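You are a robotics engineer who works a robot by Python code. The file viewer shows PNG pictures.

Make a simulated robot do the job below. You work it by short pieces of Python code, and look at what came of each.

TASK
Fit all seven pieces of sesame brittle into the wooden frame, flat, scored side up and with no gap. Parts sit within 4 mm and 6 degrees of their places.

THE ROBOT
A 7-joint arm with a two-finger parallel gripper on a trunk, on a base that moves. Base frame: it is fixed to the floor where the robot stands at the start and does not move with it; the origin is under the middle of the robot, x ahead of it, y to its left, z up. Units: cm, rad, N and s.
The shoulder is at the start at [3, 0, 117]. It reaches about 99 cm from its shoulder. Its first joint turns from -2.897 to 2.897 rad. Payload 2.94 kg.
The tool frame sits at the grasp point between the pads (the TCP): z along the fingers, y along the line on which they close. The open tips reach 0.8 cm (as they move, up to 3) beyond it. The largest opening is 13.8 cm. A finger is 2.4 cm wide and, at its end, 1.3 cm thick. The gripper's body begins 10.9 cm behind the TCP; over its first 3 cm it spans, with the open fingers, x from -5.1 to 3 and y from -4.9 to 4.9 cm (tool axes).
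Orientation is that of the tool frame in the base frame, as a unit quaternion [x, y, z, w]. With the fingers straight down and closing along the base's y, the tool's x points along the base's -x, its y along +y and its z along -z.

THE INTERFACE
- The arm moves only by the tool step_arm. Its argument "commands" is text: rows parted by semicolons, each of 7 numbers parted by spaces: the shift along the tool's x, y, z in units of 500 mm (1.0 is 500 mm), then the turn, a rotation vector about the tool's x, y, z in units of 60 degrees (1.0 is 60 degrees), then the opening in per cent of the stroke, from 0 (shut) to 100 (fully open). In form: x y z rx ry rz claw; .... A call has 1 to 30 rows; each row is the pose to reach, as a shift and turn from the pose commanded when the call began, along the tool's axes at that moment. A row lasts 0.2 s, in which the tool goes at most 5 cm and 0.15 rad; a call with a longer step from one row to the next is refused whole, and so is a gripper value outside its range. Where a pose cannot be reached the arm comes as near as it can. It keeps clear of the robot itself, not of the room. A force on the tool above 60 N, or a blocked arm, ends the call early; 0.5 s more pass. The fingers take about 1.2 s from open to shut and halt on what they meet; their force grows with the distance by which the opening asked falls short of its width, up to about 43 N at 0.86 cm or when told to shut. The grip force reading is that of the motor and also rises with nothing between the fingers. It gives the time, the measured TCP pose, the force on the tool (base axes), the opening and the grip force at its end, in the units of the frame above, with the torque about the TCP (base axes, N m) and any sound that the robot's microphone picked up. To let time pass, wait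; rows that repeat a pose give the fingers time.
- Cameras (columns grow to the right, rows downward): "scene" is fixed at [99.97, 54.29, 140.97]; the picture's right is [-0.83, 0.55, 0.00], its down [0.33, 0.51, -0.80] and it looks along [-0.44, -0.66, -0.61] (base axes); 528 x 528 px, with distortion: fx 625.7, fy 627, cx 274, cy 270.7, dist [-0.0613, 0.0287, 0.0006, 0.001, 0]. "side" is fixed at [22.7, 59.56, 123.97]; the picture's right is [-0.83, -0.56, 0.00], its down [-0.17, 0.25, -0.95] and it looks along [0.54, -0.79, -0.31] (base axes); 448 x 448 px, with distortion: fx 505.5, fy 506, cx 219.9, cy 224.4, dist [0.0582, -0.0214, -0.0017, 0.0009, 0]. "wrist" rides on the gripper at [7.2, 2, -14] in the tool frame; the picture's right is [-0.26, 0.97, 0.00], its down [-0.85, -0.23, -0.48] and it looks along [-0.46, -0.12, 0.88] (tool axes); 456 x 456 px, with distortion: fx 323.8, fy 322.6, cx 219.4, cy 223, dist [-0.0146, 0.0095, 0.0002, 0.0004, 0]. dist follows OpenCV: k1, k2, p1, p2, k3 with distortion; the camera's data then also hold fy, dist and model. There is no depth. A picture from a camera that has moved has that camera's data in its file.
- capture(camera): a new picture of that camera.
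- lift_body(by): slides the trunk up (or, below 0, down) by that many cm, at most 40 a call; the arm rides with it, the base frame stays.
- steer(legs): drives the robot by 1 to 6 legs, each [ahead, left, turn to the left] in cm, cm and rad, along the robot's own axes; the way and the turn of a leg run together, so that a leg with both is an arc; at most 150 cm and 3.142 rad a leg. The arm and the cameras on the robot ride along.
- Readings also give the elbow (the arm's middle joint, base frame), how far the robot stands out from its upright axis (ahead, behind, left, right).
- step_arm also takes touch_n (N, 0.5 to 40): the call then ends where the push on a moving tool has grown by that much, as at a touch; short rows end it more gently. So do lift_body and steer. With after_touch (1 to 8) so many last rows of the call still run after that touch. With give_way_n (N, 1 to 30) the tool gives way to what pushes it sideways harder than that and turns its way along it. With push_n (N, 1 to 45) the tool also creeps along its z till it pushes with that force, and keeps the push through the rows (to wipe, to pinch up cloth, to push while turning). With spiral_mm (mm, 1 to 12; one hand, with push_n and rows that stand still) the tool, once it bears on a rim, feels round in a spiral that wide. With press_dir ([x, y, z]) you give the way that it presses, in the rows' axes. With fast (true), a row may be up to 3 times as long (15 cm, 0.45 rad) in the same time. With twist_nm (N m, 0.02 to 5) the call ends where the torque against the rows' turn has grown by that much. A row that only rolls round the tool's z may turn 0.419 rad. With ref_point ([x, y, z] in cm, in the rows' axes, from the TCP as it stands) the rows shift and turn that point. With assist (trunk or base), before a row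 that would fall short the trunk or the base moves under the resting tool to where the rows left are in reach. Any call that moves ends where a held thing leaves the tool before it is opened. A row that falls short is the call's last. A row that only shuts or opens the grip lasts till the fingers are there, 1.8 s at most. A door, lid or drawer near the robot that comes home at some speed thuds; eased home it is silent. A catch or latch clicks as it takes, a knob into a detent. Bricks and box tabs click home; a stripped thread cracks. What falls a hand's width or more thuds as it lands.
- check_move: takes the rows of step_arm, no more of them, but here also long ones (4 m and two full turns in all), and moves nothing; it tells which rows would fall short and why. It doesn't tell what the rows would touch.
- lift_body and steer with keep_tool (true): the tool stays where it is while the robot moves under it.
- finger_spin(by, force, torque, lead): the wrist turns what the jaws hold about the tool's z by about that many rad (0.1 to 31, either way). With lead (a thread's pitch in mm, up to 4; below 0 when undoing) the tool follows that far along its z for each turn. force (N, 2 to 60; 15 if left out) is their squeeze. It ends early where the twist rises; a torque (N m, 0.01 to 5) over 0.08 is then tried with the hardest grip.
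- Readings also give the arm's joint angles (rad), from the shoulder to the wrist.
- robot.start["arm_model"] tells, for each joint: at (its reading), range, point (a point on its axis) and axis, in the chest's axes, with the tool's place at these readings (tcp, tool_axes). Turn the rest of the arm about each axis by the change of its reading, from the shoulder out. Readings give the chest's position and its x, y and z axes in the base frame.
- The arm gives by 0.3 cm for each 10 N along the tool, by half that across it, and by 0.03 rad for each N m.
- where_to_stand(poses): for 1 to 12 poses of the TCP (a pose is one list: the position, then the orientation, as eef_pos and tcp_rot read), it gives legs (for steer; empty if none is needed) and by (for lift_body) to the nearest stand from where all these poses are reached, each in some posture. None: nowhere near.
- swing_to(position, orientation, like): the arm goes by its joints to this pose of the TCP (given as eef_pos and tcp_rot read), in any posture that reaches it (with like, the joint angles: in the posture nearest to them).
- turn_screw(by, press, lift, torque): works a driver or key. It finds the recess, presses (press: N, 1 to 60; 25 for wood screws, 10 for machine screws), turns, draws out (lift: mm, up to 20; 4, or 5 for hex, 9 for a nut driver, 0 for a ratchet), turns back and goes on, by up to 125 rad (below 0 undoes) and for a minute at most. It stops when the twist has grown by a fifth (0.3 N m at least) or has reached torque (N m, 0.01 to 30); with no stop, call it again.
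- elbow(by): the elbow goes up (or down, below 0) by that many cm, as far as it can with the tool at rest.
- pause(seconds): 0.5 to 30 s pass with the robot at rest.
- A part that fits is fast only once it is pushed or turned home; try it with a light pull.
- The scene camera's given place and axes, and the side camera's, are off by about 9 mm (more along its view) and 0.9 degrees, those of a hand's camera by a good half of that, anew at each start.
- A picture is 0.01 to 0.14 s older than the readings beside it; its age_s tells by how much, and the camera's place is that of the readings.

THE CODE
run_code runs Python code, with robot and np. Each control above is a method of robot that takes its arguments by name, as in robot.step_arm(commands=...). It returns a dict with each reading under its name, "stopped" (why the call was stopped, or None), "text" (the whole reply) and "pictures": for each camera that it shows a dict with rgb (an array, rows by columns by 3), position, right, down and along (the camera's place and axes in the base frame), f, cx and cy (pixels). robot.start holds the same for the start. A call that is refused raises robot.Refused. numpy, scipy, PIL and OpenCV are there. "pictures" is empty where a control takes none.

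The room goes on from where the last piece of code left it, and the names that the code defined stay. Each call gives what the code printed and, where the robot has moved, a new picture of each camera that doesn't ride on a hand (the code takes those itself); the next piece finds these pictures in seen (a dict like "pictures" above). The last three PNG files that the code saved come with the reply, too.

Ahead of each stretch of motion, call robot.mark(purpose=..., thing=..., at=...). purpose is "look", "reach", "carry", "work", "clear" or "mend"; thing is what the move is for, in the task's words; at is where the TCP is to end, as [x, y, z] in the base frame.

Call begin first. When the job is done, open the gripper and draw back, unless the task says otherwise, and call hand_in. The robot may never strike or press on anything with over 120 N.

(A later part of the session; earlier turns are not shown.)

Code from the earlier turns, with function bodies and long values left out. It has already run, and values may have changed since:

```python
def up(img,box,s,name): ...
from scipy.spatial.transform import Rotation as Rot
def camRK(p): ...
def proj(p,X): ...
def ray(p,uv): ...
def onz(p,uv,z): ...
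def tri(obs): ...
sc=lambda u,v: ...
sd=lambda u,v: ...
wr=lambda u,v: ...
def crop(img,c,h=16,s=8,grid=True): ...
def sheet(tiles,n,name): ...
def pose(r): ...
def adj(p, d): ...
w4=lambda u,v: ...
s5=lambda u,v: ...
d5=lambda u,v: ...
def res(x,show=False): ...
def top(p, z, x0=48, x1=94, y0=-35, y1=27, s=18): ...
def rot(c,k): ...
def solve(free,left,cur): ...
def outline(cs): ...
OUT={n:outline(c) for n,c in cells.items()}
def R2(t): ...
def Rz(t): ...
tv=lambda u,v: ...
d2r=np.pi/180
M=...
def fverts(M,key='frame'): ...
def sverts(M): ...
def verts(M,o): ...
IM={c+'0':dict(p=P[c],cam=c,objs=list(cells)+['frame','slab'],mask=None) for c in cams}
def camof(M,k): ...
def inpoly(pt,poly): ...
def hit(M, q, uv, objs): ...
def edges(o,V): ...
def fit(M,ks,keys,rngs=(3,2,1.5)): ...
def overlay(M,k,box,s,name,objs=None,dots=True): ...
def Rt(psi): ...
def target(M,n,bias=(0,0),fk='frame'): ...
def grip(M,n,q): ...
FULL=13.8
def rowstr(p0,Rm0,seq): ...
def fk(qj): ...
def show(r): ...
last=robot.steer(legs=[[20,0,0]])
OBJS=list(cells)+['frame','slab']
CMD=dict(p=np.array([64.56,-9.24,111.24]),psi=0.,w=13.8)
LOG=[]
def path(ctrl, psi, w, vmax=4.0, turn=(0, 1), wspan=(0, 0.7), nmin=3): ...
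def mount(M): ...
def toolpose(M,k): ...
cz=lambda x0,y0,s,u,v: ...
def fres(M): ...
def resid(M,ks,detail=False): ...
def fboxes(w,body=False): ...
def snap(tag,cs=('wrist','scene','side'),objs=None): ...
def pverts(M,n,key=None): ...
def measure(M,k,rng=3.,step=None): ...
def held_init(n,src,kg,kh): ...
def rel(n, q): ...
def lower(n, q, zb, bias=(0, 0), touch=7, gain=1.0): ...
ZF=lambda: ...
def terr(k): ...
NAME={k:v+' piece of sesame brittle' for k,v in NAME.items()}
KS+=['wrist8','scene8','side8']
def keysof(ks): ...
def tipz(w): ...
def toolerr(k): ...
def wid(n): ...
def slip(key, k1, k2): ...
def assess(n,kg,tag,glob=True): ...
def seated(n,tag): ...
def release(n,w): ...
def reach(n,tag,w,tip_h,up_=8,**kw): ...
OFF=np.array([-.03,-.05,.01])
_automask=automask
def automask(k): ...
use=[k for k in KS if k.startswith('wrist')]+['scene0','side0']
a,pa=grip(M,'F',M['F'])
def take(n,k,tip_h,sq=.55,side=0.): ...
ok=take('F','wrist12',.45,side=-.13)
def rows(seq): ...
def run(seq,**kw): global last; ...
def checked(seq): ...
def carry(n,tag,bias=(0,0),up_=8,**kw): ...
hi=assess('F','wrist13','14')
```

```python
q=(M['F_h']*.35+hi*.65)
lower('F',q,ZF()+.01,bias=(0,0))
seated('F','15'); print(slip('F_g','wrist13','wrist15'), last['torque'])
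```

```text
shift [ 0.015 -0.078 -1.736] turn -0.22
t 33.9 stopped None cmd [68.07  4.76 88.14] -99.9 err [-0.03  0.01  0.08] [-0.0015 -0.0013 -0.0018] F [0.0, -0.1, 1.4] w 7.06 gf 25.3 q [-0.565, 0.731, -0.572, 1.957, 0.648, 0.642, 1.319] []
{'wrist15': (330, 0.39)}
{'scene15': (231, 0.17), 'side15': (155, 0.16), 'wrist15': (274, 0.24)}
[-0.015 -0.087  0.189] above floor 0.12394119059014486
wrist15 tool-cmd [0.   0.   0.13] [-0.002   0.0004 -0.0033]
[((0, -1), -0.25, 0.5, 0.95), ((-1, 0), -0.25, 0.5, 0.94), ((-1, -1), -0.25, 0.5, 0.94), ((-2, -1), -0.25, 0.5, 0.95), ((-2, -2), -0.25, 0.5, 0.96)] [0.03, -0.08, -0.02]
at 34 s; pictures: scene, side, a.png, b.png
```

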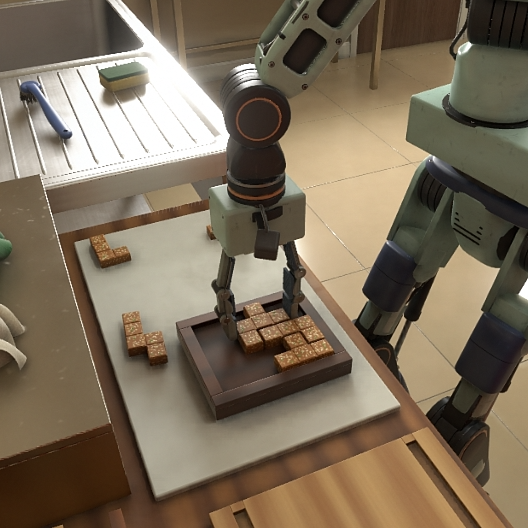

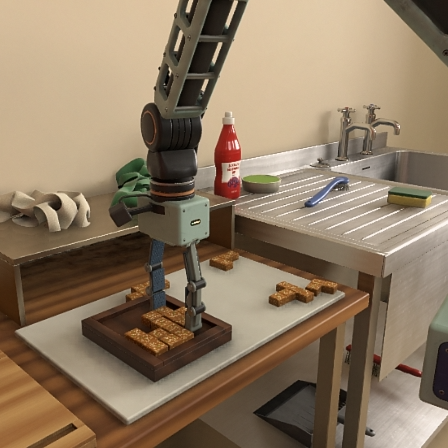

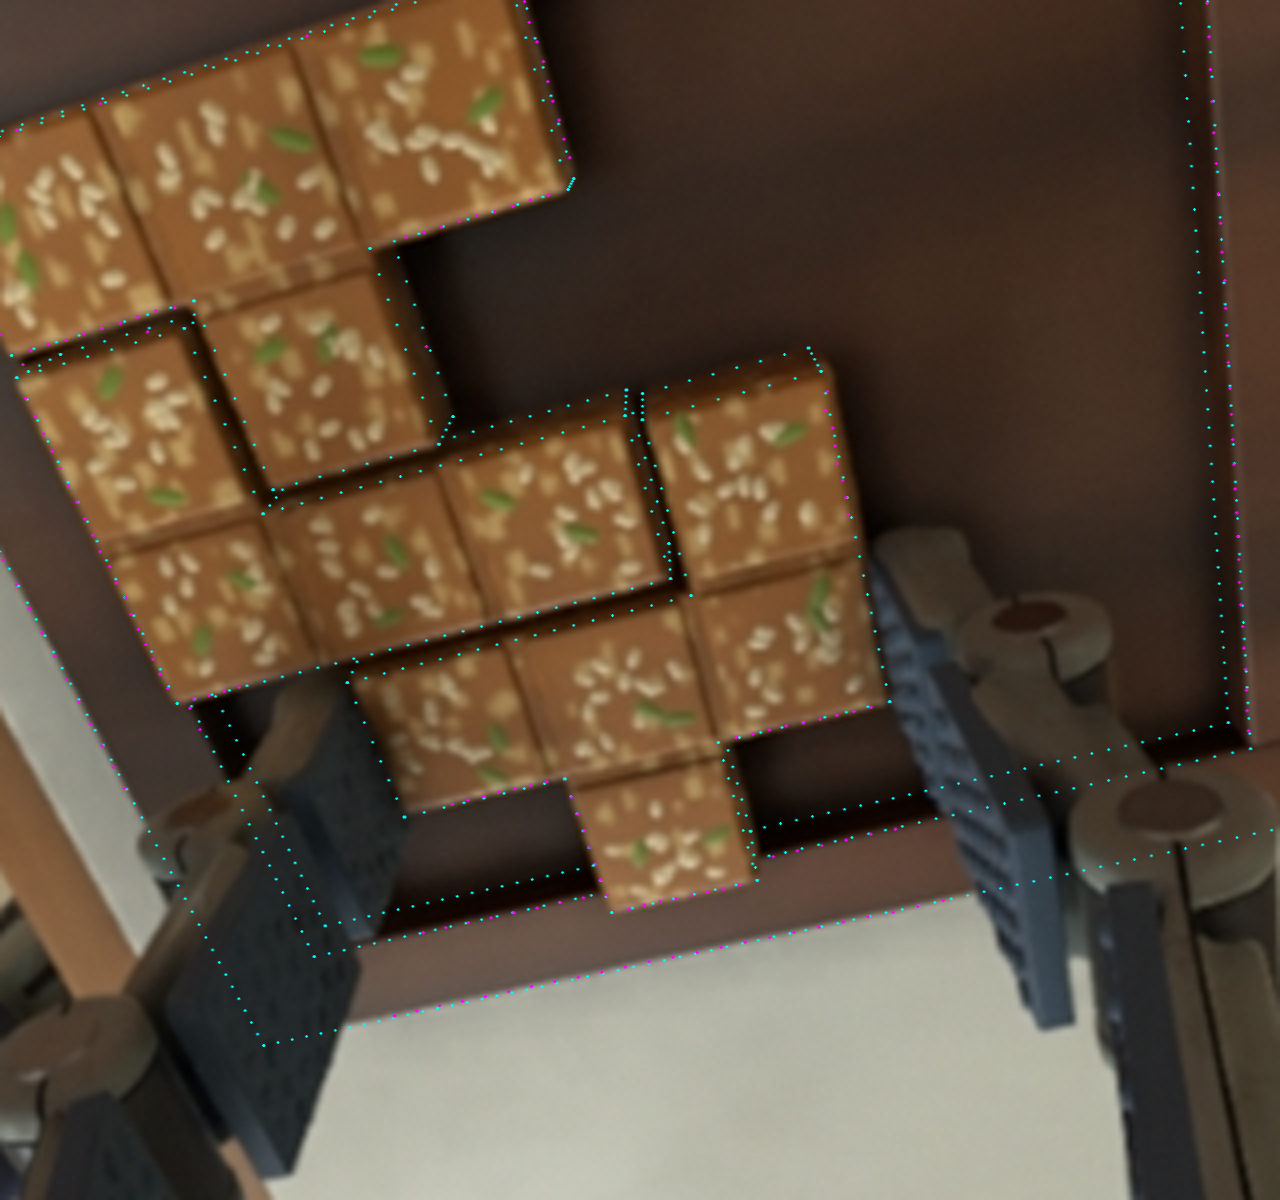

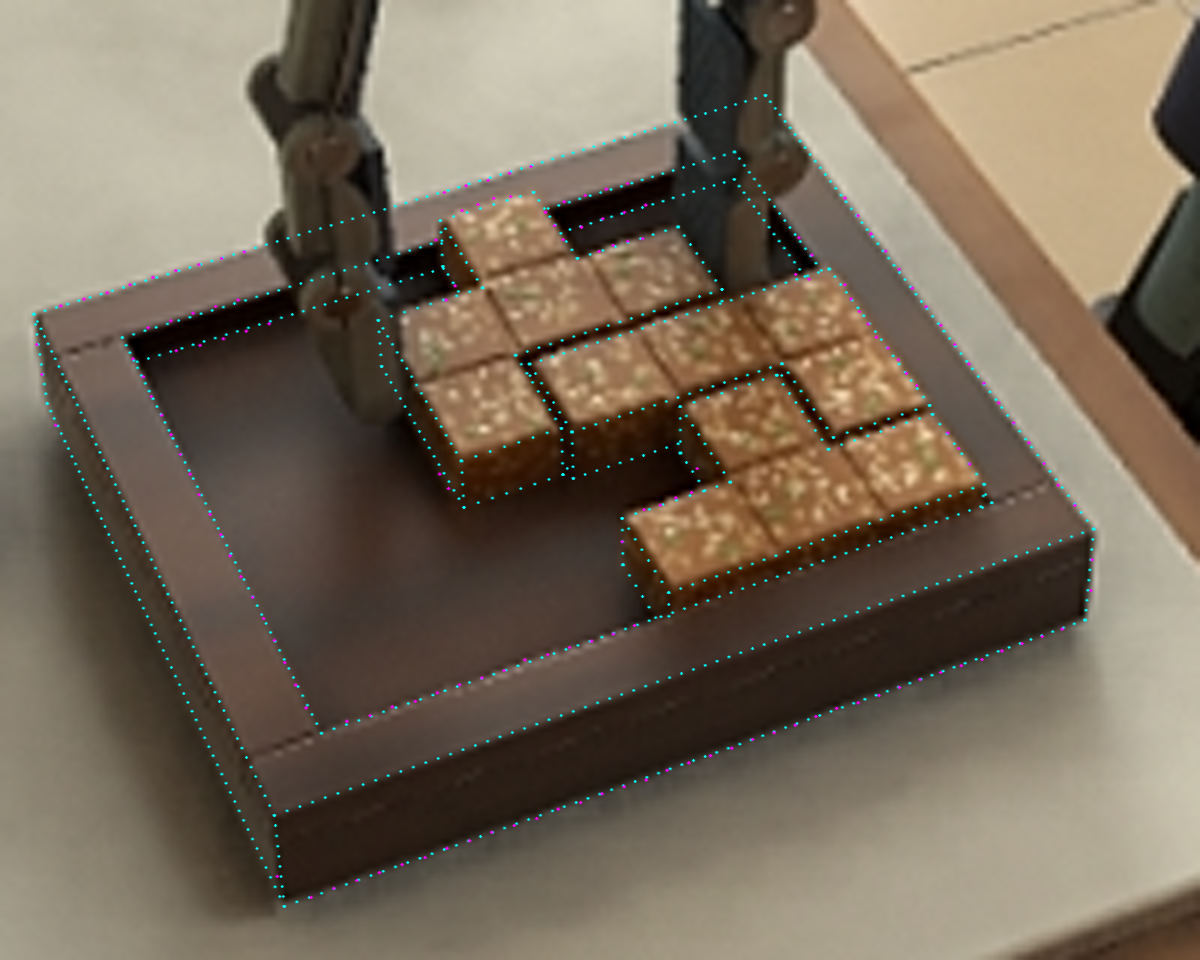

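```python
def reach(n,tag,w,tip_h,up_=8,**kw):
    a,pa=grip(M,n,M[n]); g=np.r_[a,M['zs'][0]+tip_h+tipz(wid(n))]-OFF
    robot.mark(purpose='reach',thing=NAME[n],at=g.round(2).tolist())
    c0=CMD['p']; hv=g+[0,0,2.2-tip_h]
    kw={**dict(vmax=3.5,wspan=(.12,.6),turn=(.12,.88)),**kw}
    seq=path([c0+[0,0,5],c0+[0,0,up_],hv+[0,0,7],hv],pa,w,**kw)
    checked(seq)
    run(seq); snap(tag)
    fit(M,['wrist'+tag],['n_wrist'+tag],(5,3,2)); terr('wrist'+tag)
    KS.append('wrist'+tag)
    overlay(M,'wrist'+tag,(0,0,456,456),2,'a.png')
    overlay(M,'scene'+tag,(170,270,370,430),5,'b.png')
OFF=np.array([-.03,-.02,.01])
release('F',7.8)
reach('N','16',3.4,.85,up_=7,wspan=(.16,.7),turn=(.16,.85),vmax=3)
```

```text
t 34.5 stopped None cmd [68.07  4.76 88.14] -99.9 err [ 0.02 -0.03 -0.14] [ 0.0013 -0.0015 -0.0033] F [-0.1, 0.5, 0.0] w 7.78 gf 0.3 q [-0.562, 0.731, -0.567, 1.96, 0.651, 0.637, 1.316] []
10 every row is in reach
t 37.0 stopped None cmd [81.71 -5.27 88.05] -107.3 err [-0.04 -0.06 -0.07] [ 0.0016  0.0012 -0.004 ] F [-0.5, -0.6, 0.2] w 3.36 gf 0.1 q [-0.284, 1.016, -0.616, 1.389, 0.653, 0.944, 1.381] []
{'wrist16': (117, 0.29)}
wrist16 tool-cmd [-0.    0.02  0.  ] [ 0.0014  0.0007 -0.0036]
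at 37 s; pictures: scene, side, a.png, b.png
```

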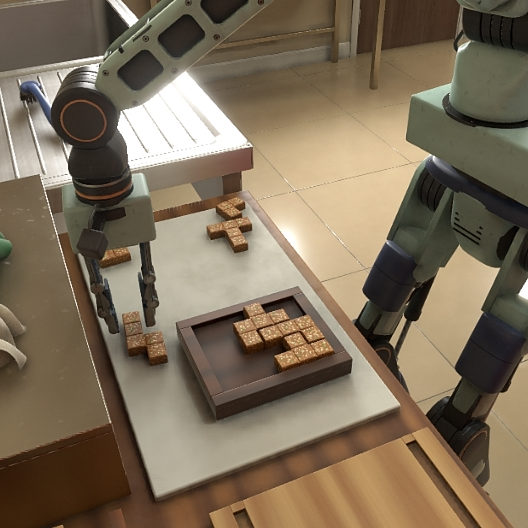

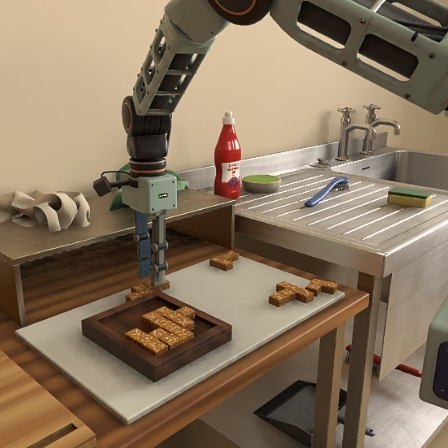

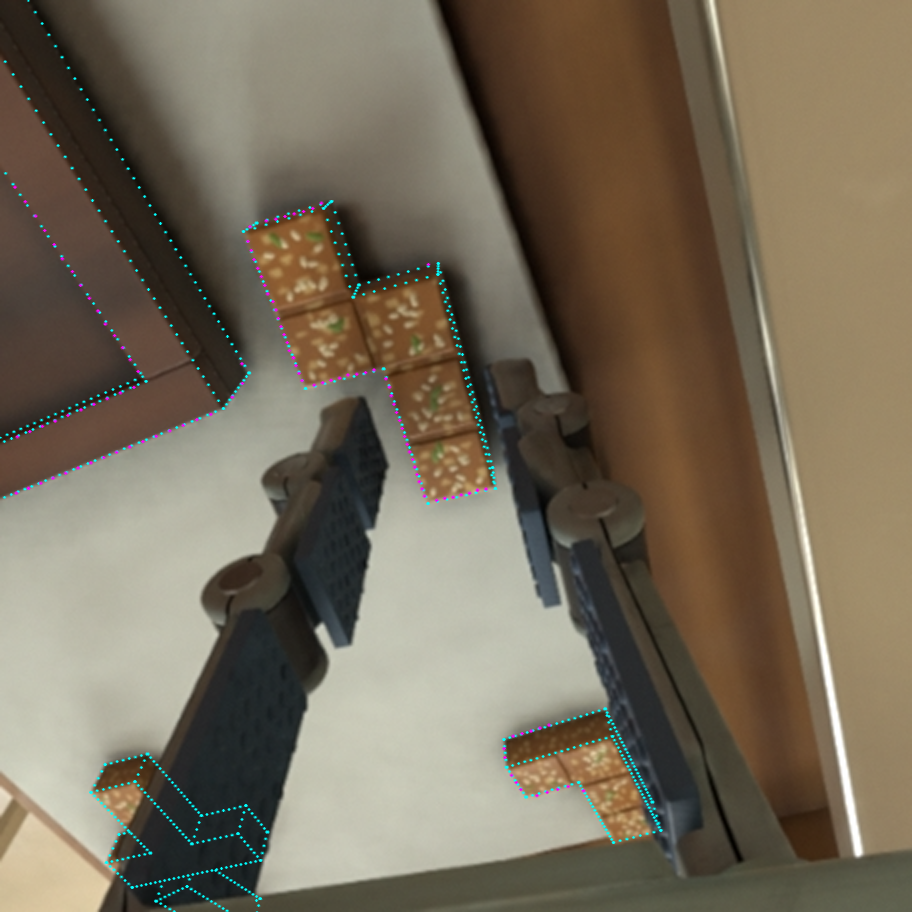

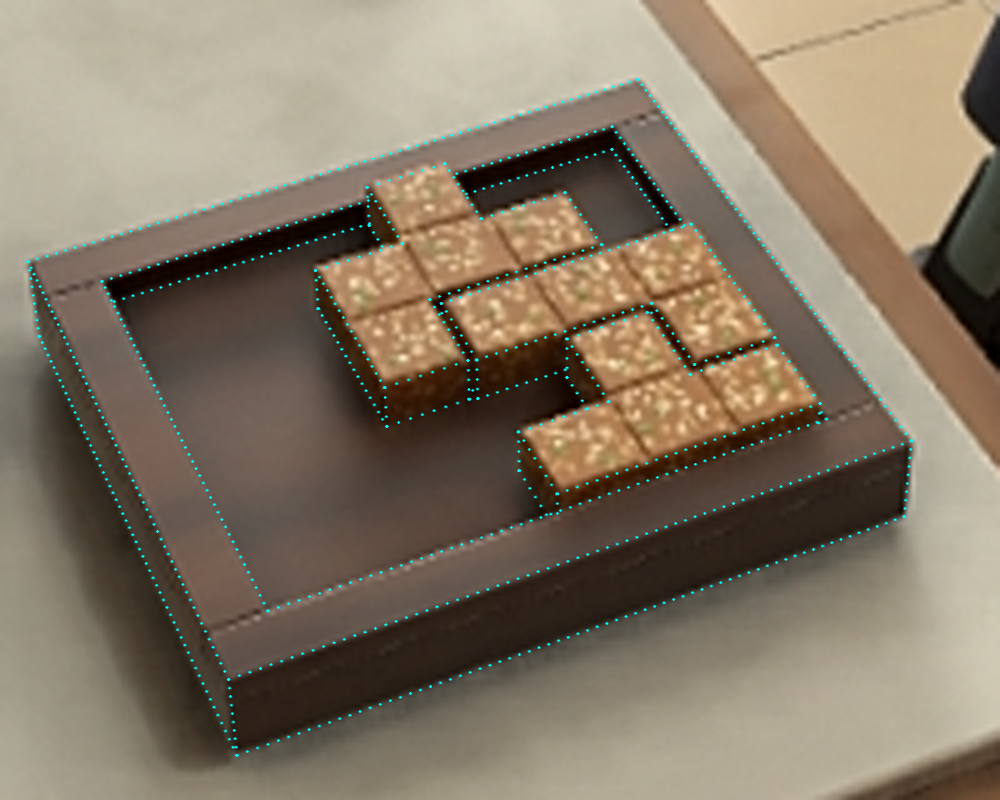

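```python
ok=take('N','wrist16',.82,sq=.6); snap('17',('wrist',))
overlay(M,'wrist17',(0,0,456,456),2,'c.png')
if ok:
    carry('N','18',bias=(.01,.04),up_=7,turn=(.12,.92))
    hi=assess('N','wrist17','18')
    overlay(M,'wrist18',(0,0,456,400),3,'a.png');overlay(M,'scene18',(170,270,370,430),5,'b.png')
```

```text
t 38.9 stopped None cmd [81.68 -5.31 86.68] -107.2 err [-0.05  0.07 -0.06] [ 0.0012 -0.0016  0.0014] F [0.4, 0.0, -0.4] w 2.31 gf 25.1 q [-0.276, 1.038, -0.602, 1.388, 0.661, 0.922, 1.368] []
16 every row is in reach
t 42.5 stopped None cmd [74.39 11.42 90.33] -9.7 err [-0.1   0.06  0.03] [ 0.0002  0.002  -0.0017] F [-0.5, 0.4, -0.1] w 2.31 gf 25.5 q [-0.415, 0.757, -0.269, 1.676, 0.272, 0.747, 0.185] []
{'wrist17': (89, 0.3)}
{'wrist17': (92, 0.24)}
{'wrist18': (236, 0.43)}
{'scene18': (166, 0.16), 'side18': (157, 0.14), 'wrist18': (224, 0.31)}
{'scene0': (430, 0.19), 'side0': (265, 0.17), 'wrist0': (296, 0.15), 'wrist1': (416, 0.19), 'wrist2': (224, 0.16), 'wrist3': (229, 0.13), 'wrist4': (222, 0.13), 'wrist6': (242, 0.19), 'wrist8': (93, 0.11), 'wrist9': (74, 0.13), 'wrist10': (245, 0.18), 'wrist12': (239, 0.13), 'wrist13': (200, 0.12), 'scene14': (226, 0.18), 'side14': (160, 0.17), 'wrist14': (306, 0.21), 'wrist16': (116, 0.25), 'wrist17': (86, 0.21), 'scene18': (182, 0.15), 'side18': (163, 0.13), 'wrist18': (219, 0.22)}
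zs [82.971]
h [1.347]
c [2.403]
g [0.087]
frame [69.666  7.299 -0.169]
fd [14.547 12.154  1.513  2.683  0.816]
wrist [ 0.065 -0.534 -0.239 -0.004  0.001  0.009]
wrist17 tool-cmd [-0.05  0.06 -0.07] [0.0002 0.0006 0.001 ]
wrist18 tool-cmd [-0.05 -0.01 -0.06] [-0.0012  0.0008  0.0001]
slip [((0, -1), -0.25, -0.5, 0.96), ((0, -2), -0.25, -0.5, 0.93), ((0, -3), -0.25, -0.5, 0.83), ((-1, 0), -0.25, -0.5, 0.96), ((-1, -1), -0.25, -0.5, 0.95)]
by grip [69.225 12.31   1.397 86.622] [-0.08   0.042 -0.313]
by edges [69.276 12.276  1.396 86.558] [-0.024  0.016 -0.331]
tips above underside 0.7643452319801725 floor 84.83748881097415
J_in [-0.047 -0.024  0.124]
T4_in [0.003 0.056 0.056]
F_in [ 0.041 -0.119 -0.125]
at 43 s; pictures: scene, side, c.png, a.png, b.png
```

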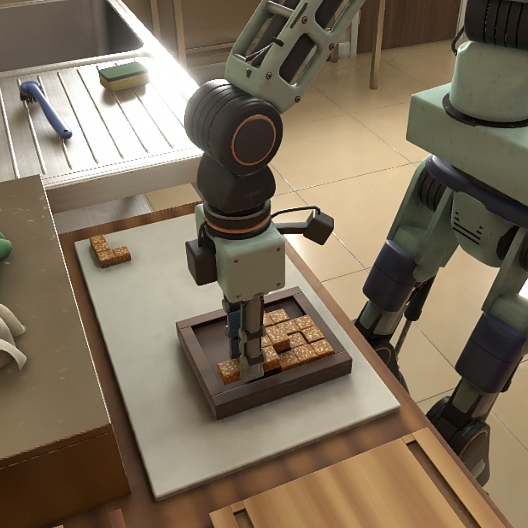

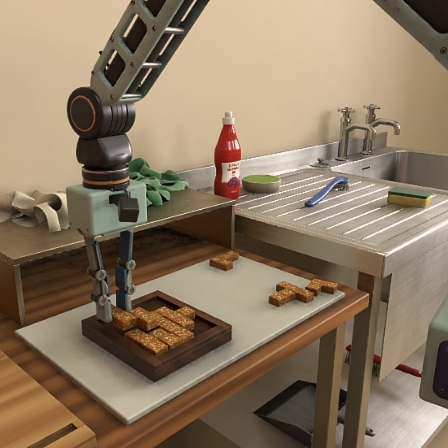

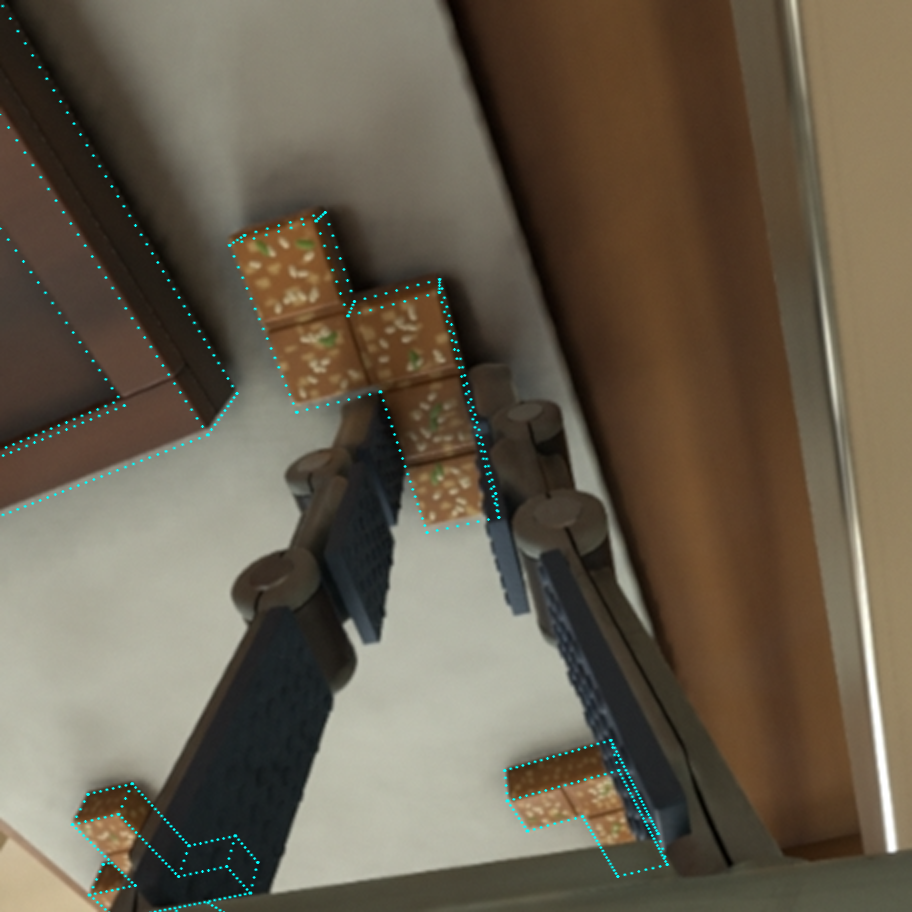

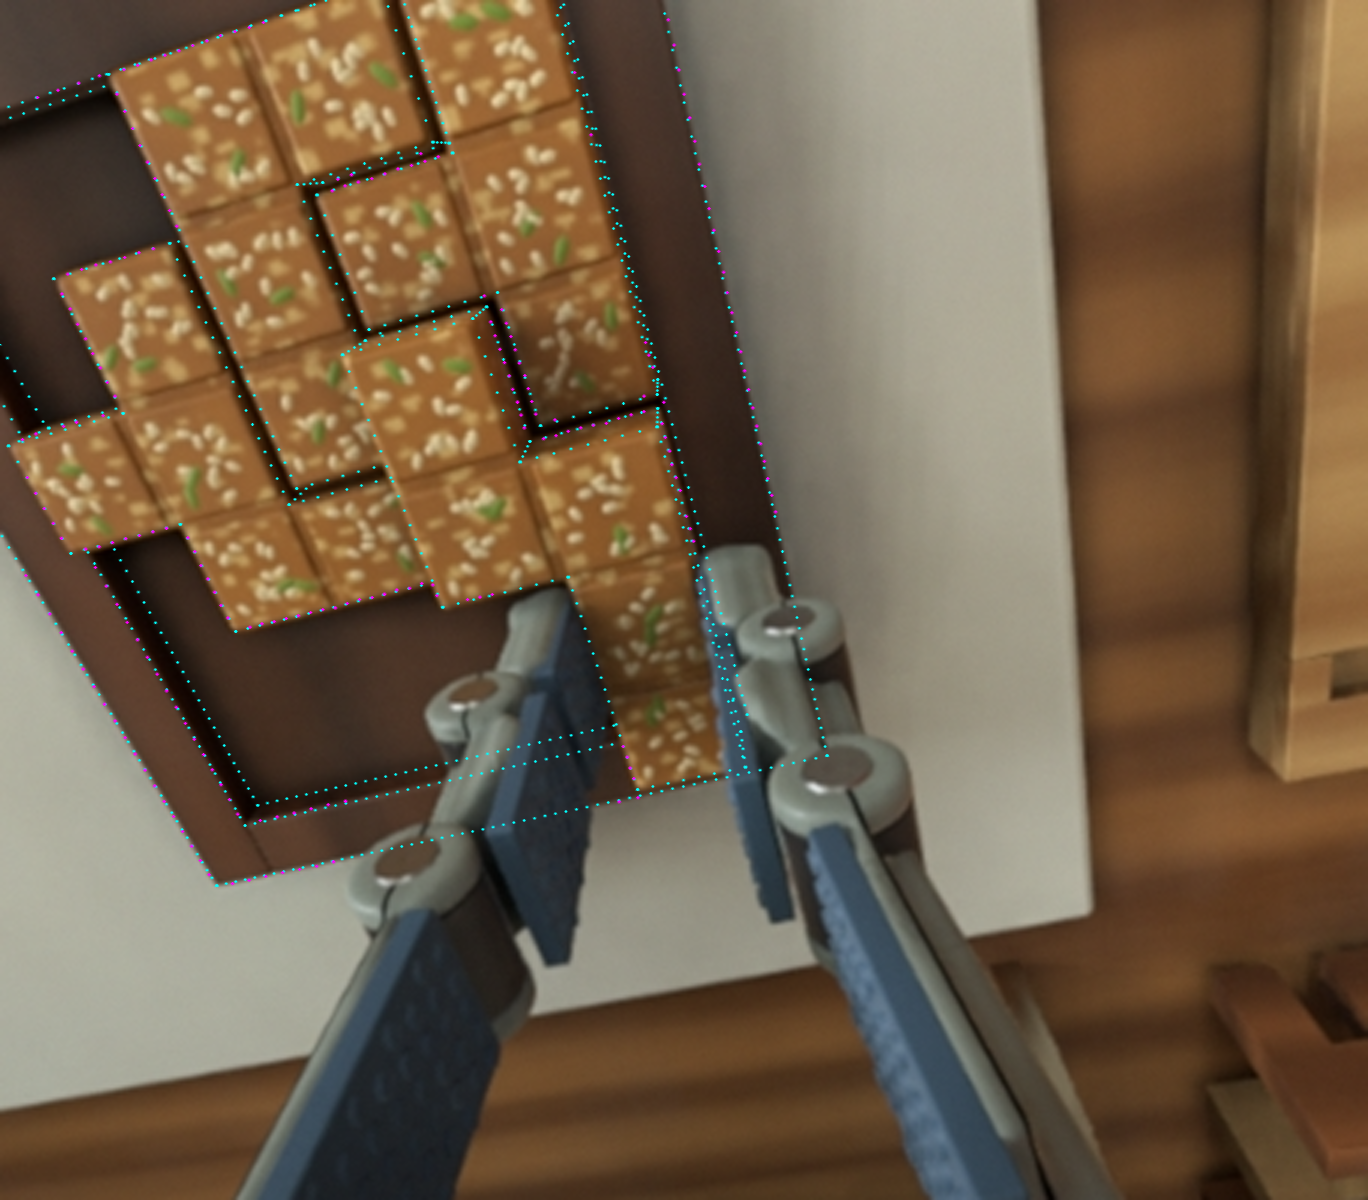

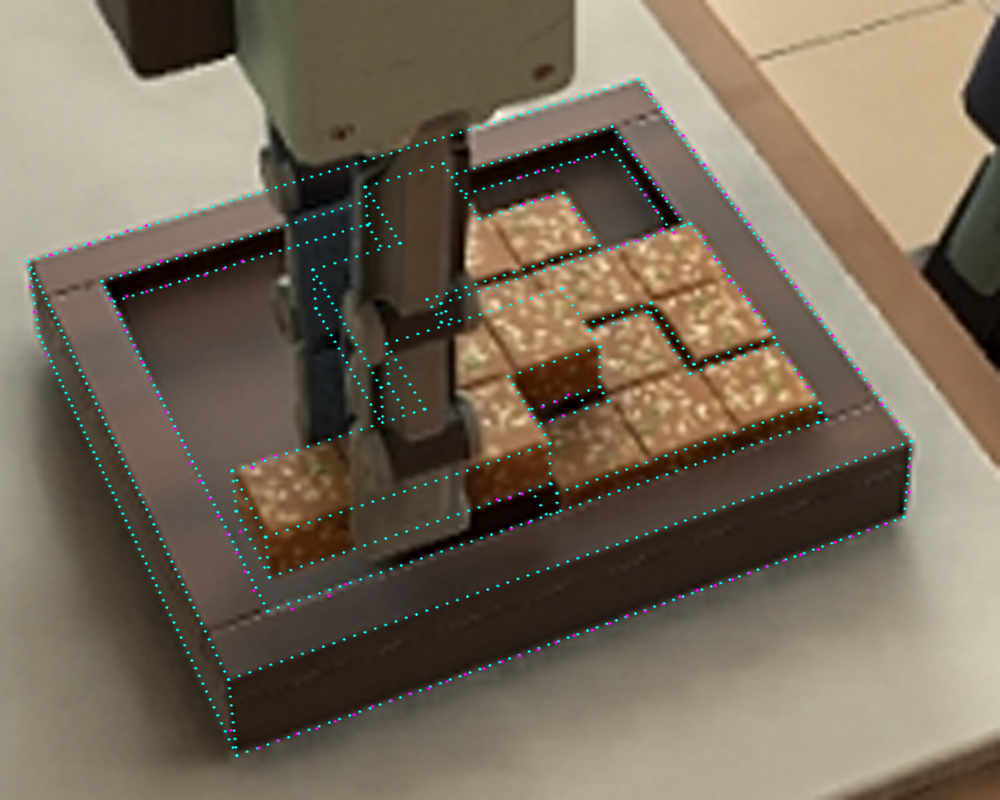

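```python
q=(M['N_h']*.5+hi*.5); q[3]=hi[3]
lower('N',q,ZF()+.11,bias=(.005,.025),gain=.7)
DROP=.1
seated('N','19'); print(slip('N_g','wrist17','wrist19'), last['torque'])
```

```text
shift [ 0.036 -0.002 -1.675] turn 0.23
t 43.8 stopped None cmd [74.42 11.42 88.65] -9.4 err [0.09 0.03 0.06] [0.0002 0.002  0.0045] F [-1.5, 0.2, 1.8] w 2.31 gf 25.4 q [-0.405, 0.787, -0.257, 1.672, 0.278, 0.719, 0.171] []
{'wrist19': (177, 0.22)}
{'scene19': (142, 0.14), 'side19': (158, 0.15), 'wrist19': (182, 0.2)}
[-0.019 -0.043  0.764] above floor 0.2278845946019601
wrist19 tool-cmd [-0.05 -0.03  0.07] [-0.0005  0.0007  0.0044]
[((0, -1), -0.25, -0.5, 0.95), ((0, -2), 0.0, -0.5, 0.93), ((0, -3), -0.25, -0.5, 0.82), ((-1, 0), -0.25, -0.5, 0.96), ((-1, -1), -0.25, -0.5, 0.95)] [0.04, -0.01, -0.02]
at 44 s; pictures: scene, side, a.png, b.png
```

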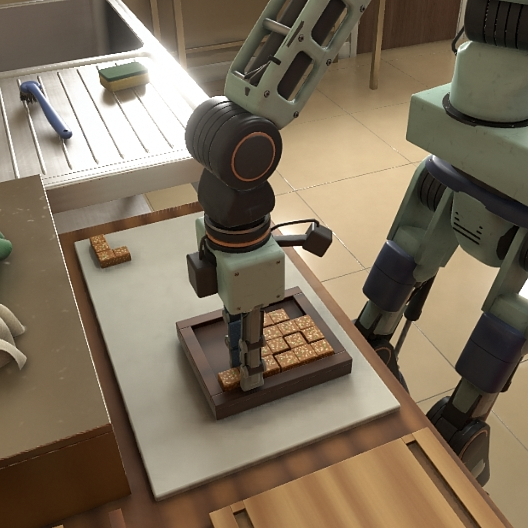

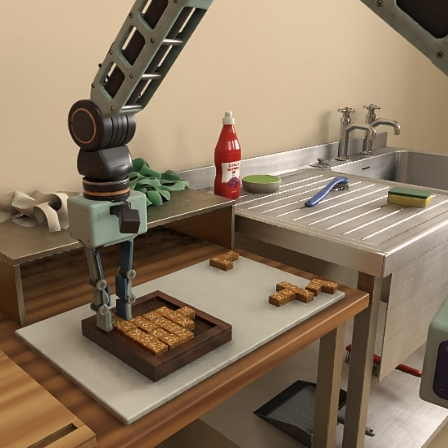

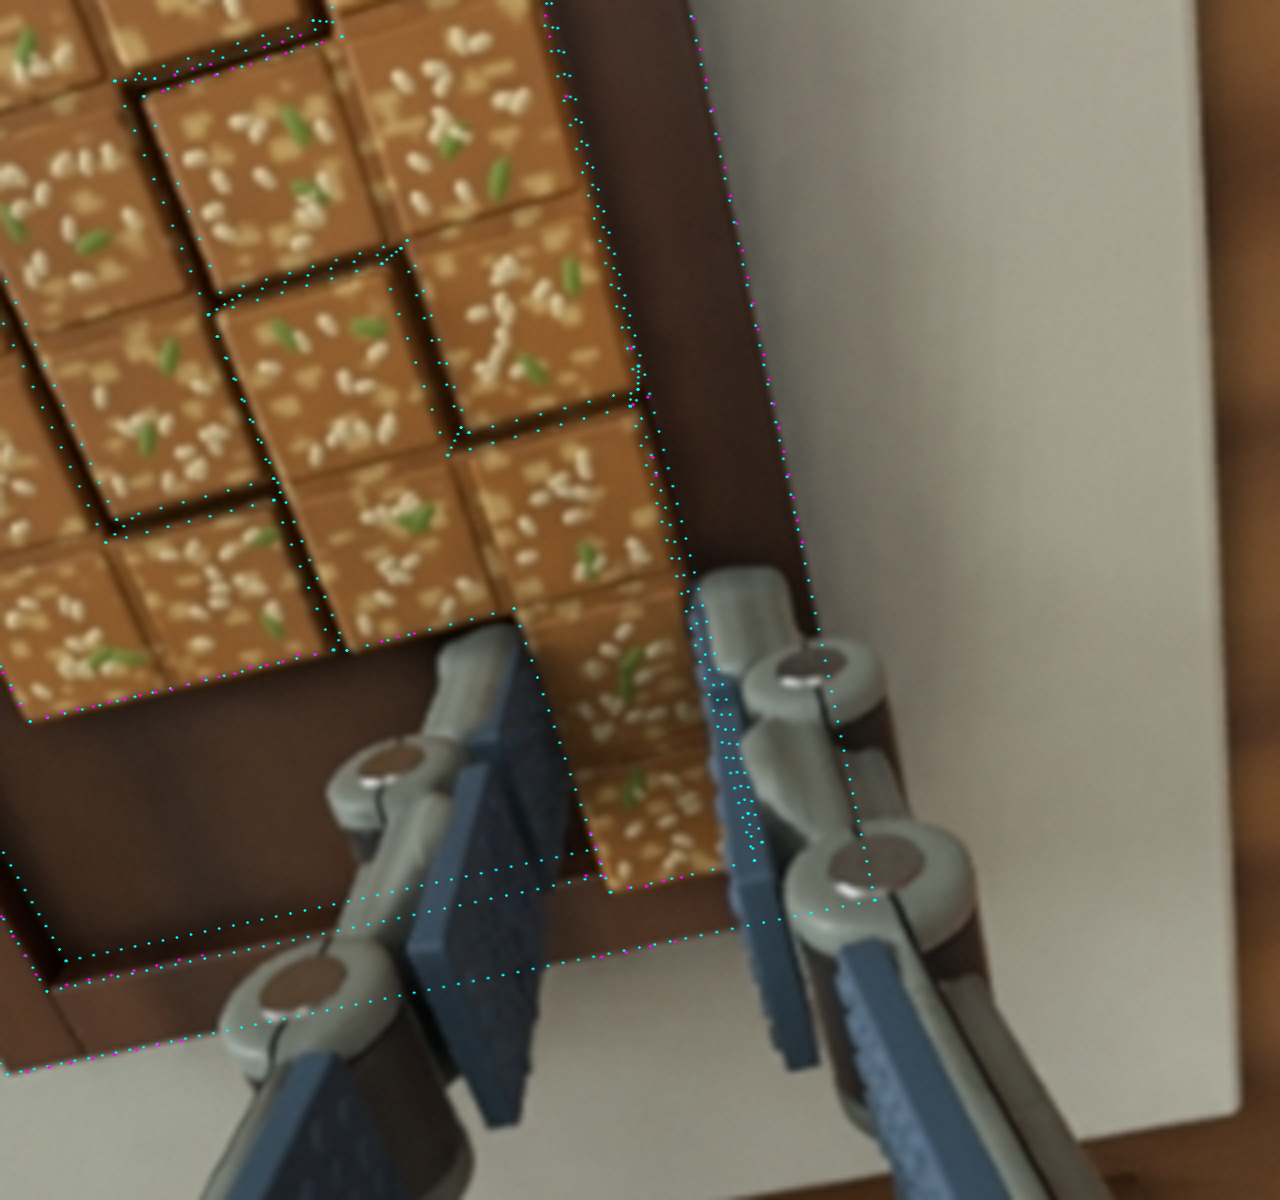

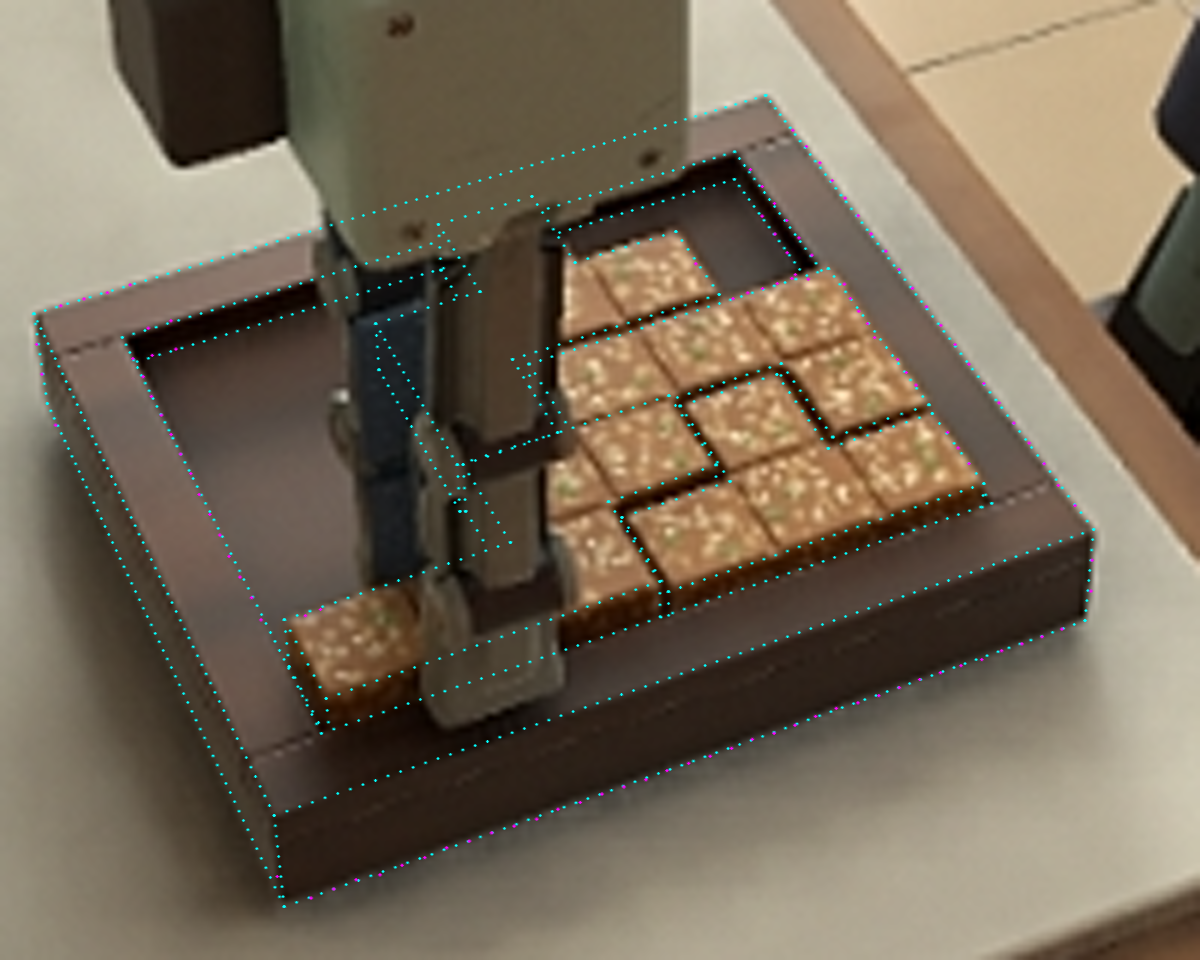

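```python
M['N_s']=held_init('N','N_g','wrist17','wrist19'); print(rel('N',M['N_s']))
def release(n,w,lift=0):
    robot.mark(purpose='clear',thing=NAME[n],at=(CMD['p']+[0,0,3]).round(2).tolist())
    run([(CMD['p']+[0,0,lift],CMD['psi'],w)])
    M[n+'_in']=M[n+'_s'][:3].copy(); OBJS.append(n+'_in')
release('N',3.3,.08)
assert last['grip_width']>3
snap('19b',('wrist',))
reach('V','20',3.3,.9,up_=9,vmax=4.3)
fit(M,['wrist19b'],['n_wrist19b'],(4,2)); fit(M,['wrist19b','scene20','side20'],['n_wrist19b','N_in'],(2,1.5)); print(rel('N',M['N_in']))
overlay(M,'wrist19b',(0,0,340,320),3,'c.png')
```

```text
[-0.03011081  0.01867338  0.15757141]
t 44.6 stopped None cmd [74.42 11.42 88.73] -9.4 err [0.1  0.   0.03] [ 0.004  -0.0003  0.0005] F [0.8, -0.7, 0.8] w 3.26 gf 0.0 q [-0.405, 0.785, -0.257, 1.674, 0.279, 0.717, 0.171] []
13 every row is in reach
t 47.5 stopped None cmd [ 54.05 -24.33  88.04] 4.3 err [ 0.02  0.13 -0.03] [ 0.      0.     -0.0028] F [-0.5, 0.3, -0.2] w 3.34 gf 0.2 q [0.469, 0.569, -0.223, 2.161, 0.286, 0.44, -0.99] []
{'wrist20': (95, 0.14)}
wrist20 tool-cmd [ 0.05  0.09 -0.03] [ 0.0004  0.0009 -0.0025]
{'wrist19b': (201, 0.25)}
{'wrist19b': (204, 0.21), 'scene20': (270, 0.17), 'side20': (185, 0.14)}
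[ 0.02408727 -0.05156929 -0.19259029]
at 47 s; pictures: scene, side, a.png, b.png, c.png
```

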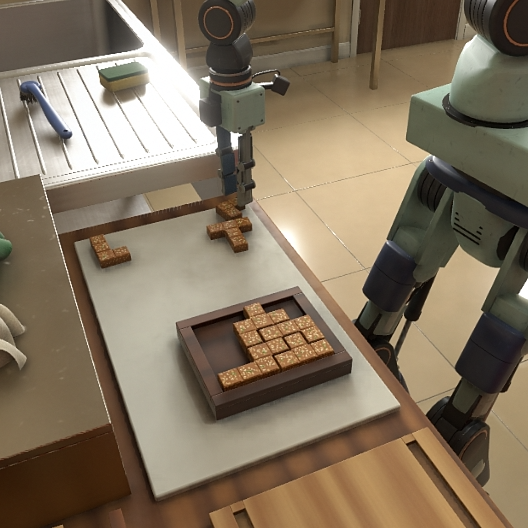

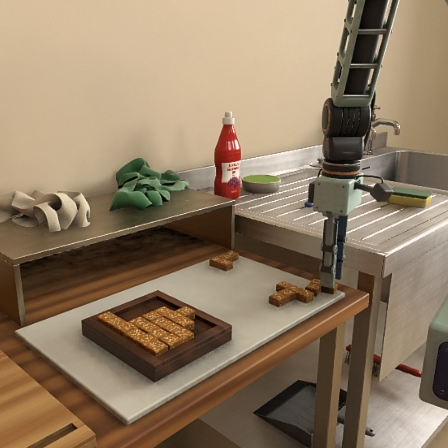

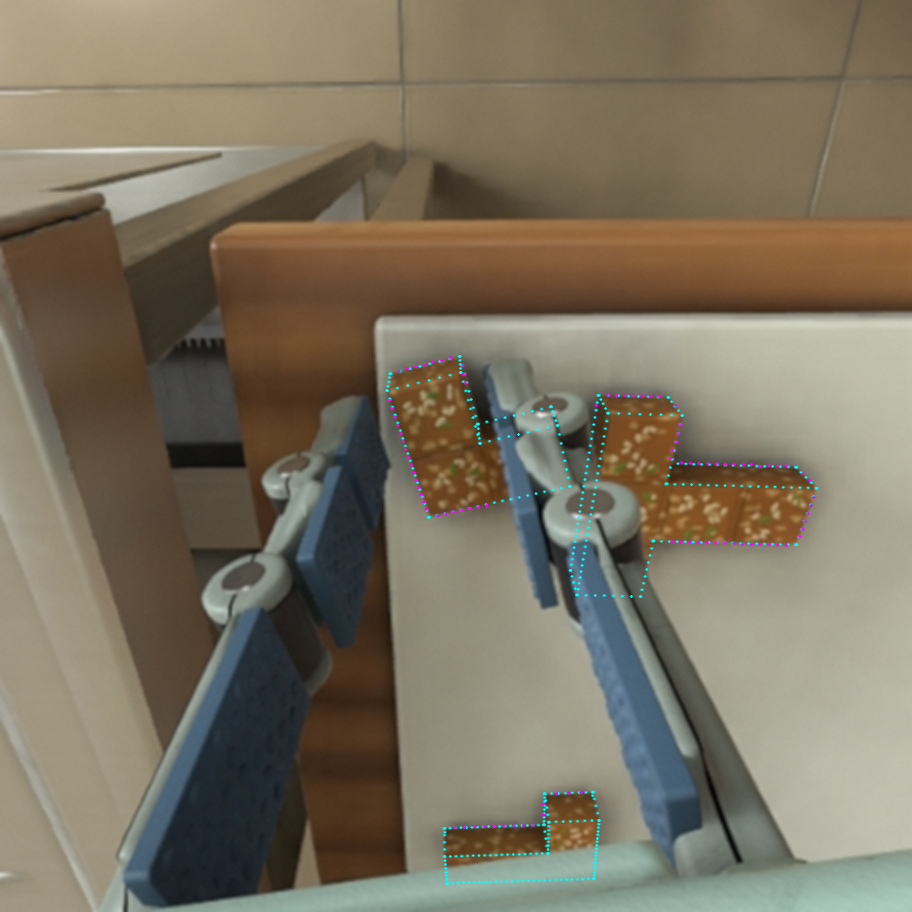

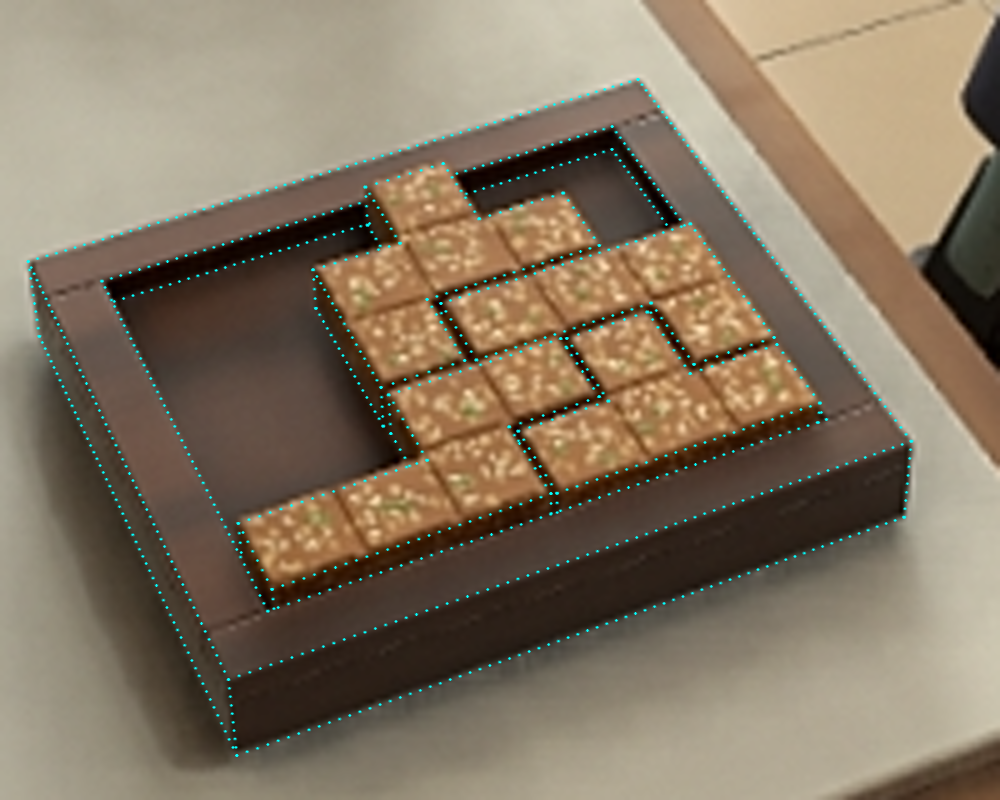

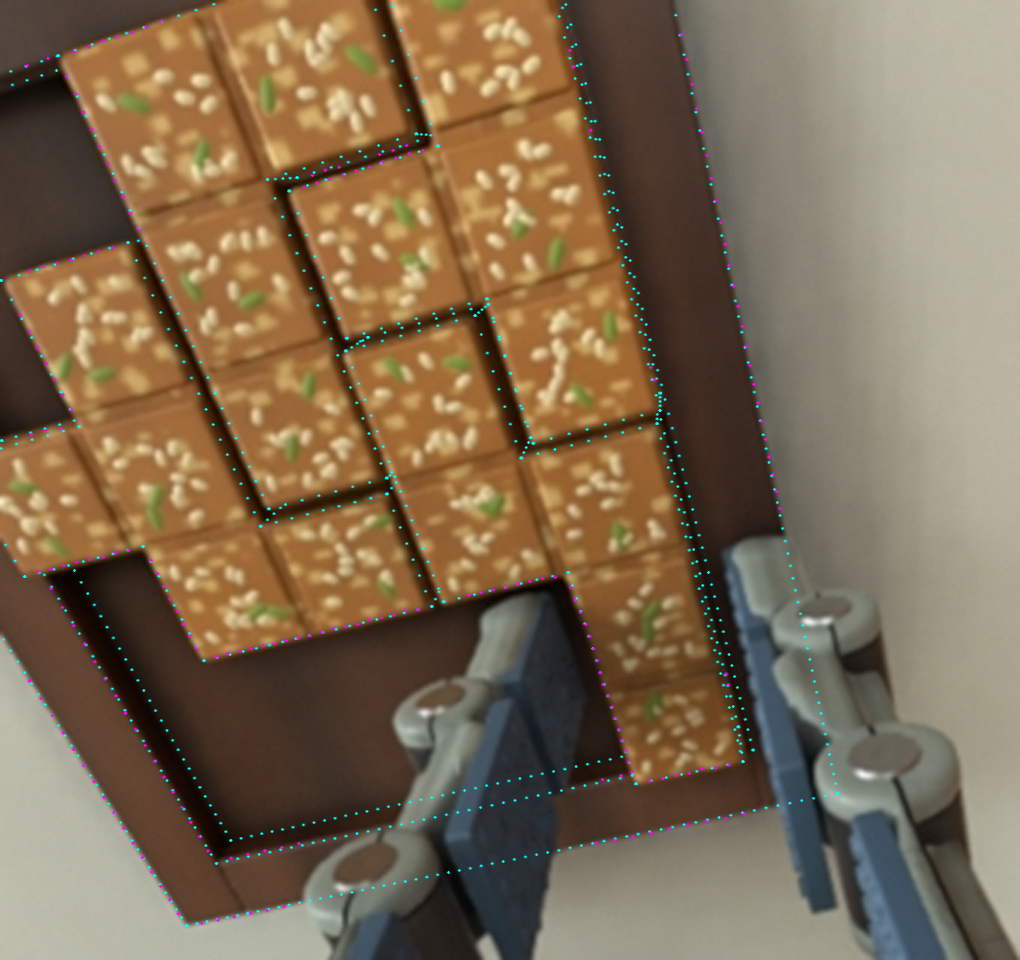

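```python
KS.append('wrist19b')
ok=take('V','wrist20',.88,sq=.6); snap('21',('wrist',))
overlay(M,'wrist21',(0,0,456,456),2,'c.png')
if ok:
    carry('V','22',bias=(.01,-.05),up_=8,turn=(.12,.92),vmax=4)
    hi=assess('V','wrist21','22')
    overlay(M,'wrist22',(0,0,456,400),3,'a.png');overlay(M,'scene22',(170,270,370,430),5,'b.png')
```

```text
t 49.0 stopped None cmd [ 53.98 -24.42  86.75] 4.4 err [-0.    0.03 -0.1 ] [-0.0001  0.002  -0.    ] F [-0.1, 0.2, -0.4] w 2.33 gf 25.5 q [0.487, 0.602, -0.206, 2.159, 0.293, 0.407, -1.005] []
17 every row is in reach
t 52.9 stopped None cmd [63.43  6.22 90.4 ] -99.7 err [-0.02  0.    0.  ] [ 0.0013 -0.0015  0.0017] F [-0.9, 0.4, -0.3] w 2.33 gf 25.8 q [-0.682, 0.616, -0.63, 2.115, 0.642, 0.606, 1.333] []
{'wrist21': (77, 0.13)}
{'wrist21': (75, 0.1)}
{'wrist22': (265, 0.23)}
{'scene22': (200, 0.19), 'side22': (134, 0.18), 'wrist22': (255, 0.21)}
{'scene0': (431, 0.19), 'side0': (265, 0.17), 'wrist0': (296, 0.16), 'wrist1': (415, 0.18), 'wrist2': (224, 0.16), 'wrist3': (226, 0.13), 'wrist4': (223, 0.15), 'wrist6': (241, 0.18), 'wrist8': (92, 0.11), 'wrist9': (74, 0.14), 'wrist10': (244, 0.18), 'wrist12': (238, 0.14), 'wrist13': (200, 0.13), 'wrist14': (308, 0.21), 'wrist16': (117, 0.23), 'wrist17': (86, 0.2), 'side18': (161, 0.15), 'wrist18': (246, 0.22), 'wrist20': (95, 0.12), 'wrist19b': (204, 0.19), 'wrist21': (74, 0.1), 'scene22': (210, 0.19), 'side22': (143, 0.17), 'wrist22': (259, 0.17)}
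zs [82.961]
h [1.35]
c [2.402]
g [0.085]
frame [69.674  7.309 -0.169]
fd [14.549 12.171  1.516  2.69   0.818]
wrist [ 0.072 -0.526 -0.229 -0.005  0.001  0.009]
wrist21 tool-cmd [ 0.03  0.   -0.  ] [-0.0019 -0.0001  0.0013]
wrist22 tool-cmd [-0.04 -0.01 -0.09] [0.0007 0.0003 0.0024]
slip [((0, 0), 0.0, 0.0, 0.69), ((0, -1), -0.25, 0.25, 0.77), ((-1, -1), 0.0, 0.5, 0.94)]
by grip [65.255  3.098 -1.75  86.523] [-0.035 -0.076 -0.546]
by edges [65.245  3.099 -1.747 86.489] [-0.047 -0.081 -0.404]
tips above underside 0.902174947550634 floor 84.83172063864242
J_in [-0.044 -0.03   0.127]
T4_in [-0.002  0.059  0.271]
F_in [ 0.045 -0.127 -0.21 ]
N_in [ 0.039 -0.048 -0.158]
at 53 s; pictures: scene, side, c.png, a.png, b.png
```

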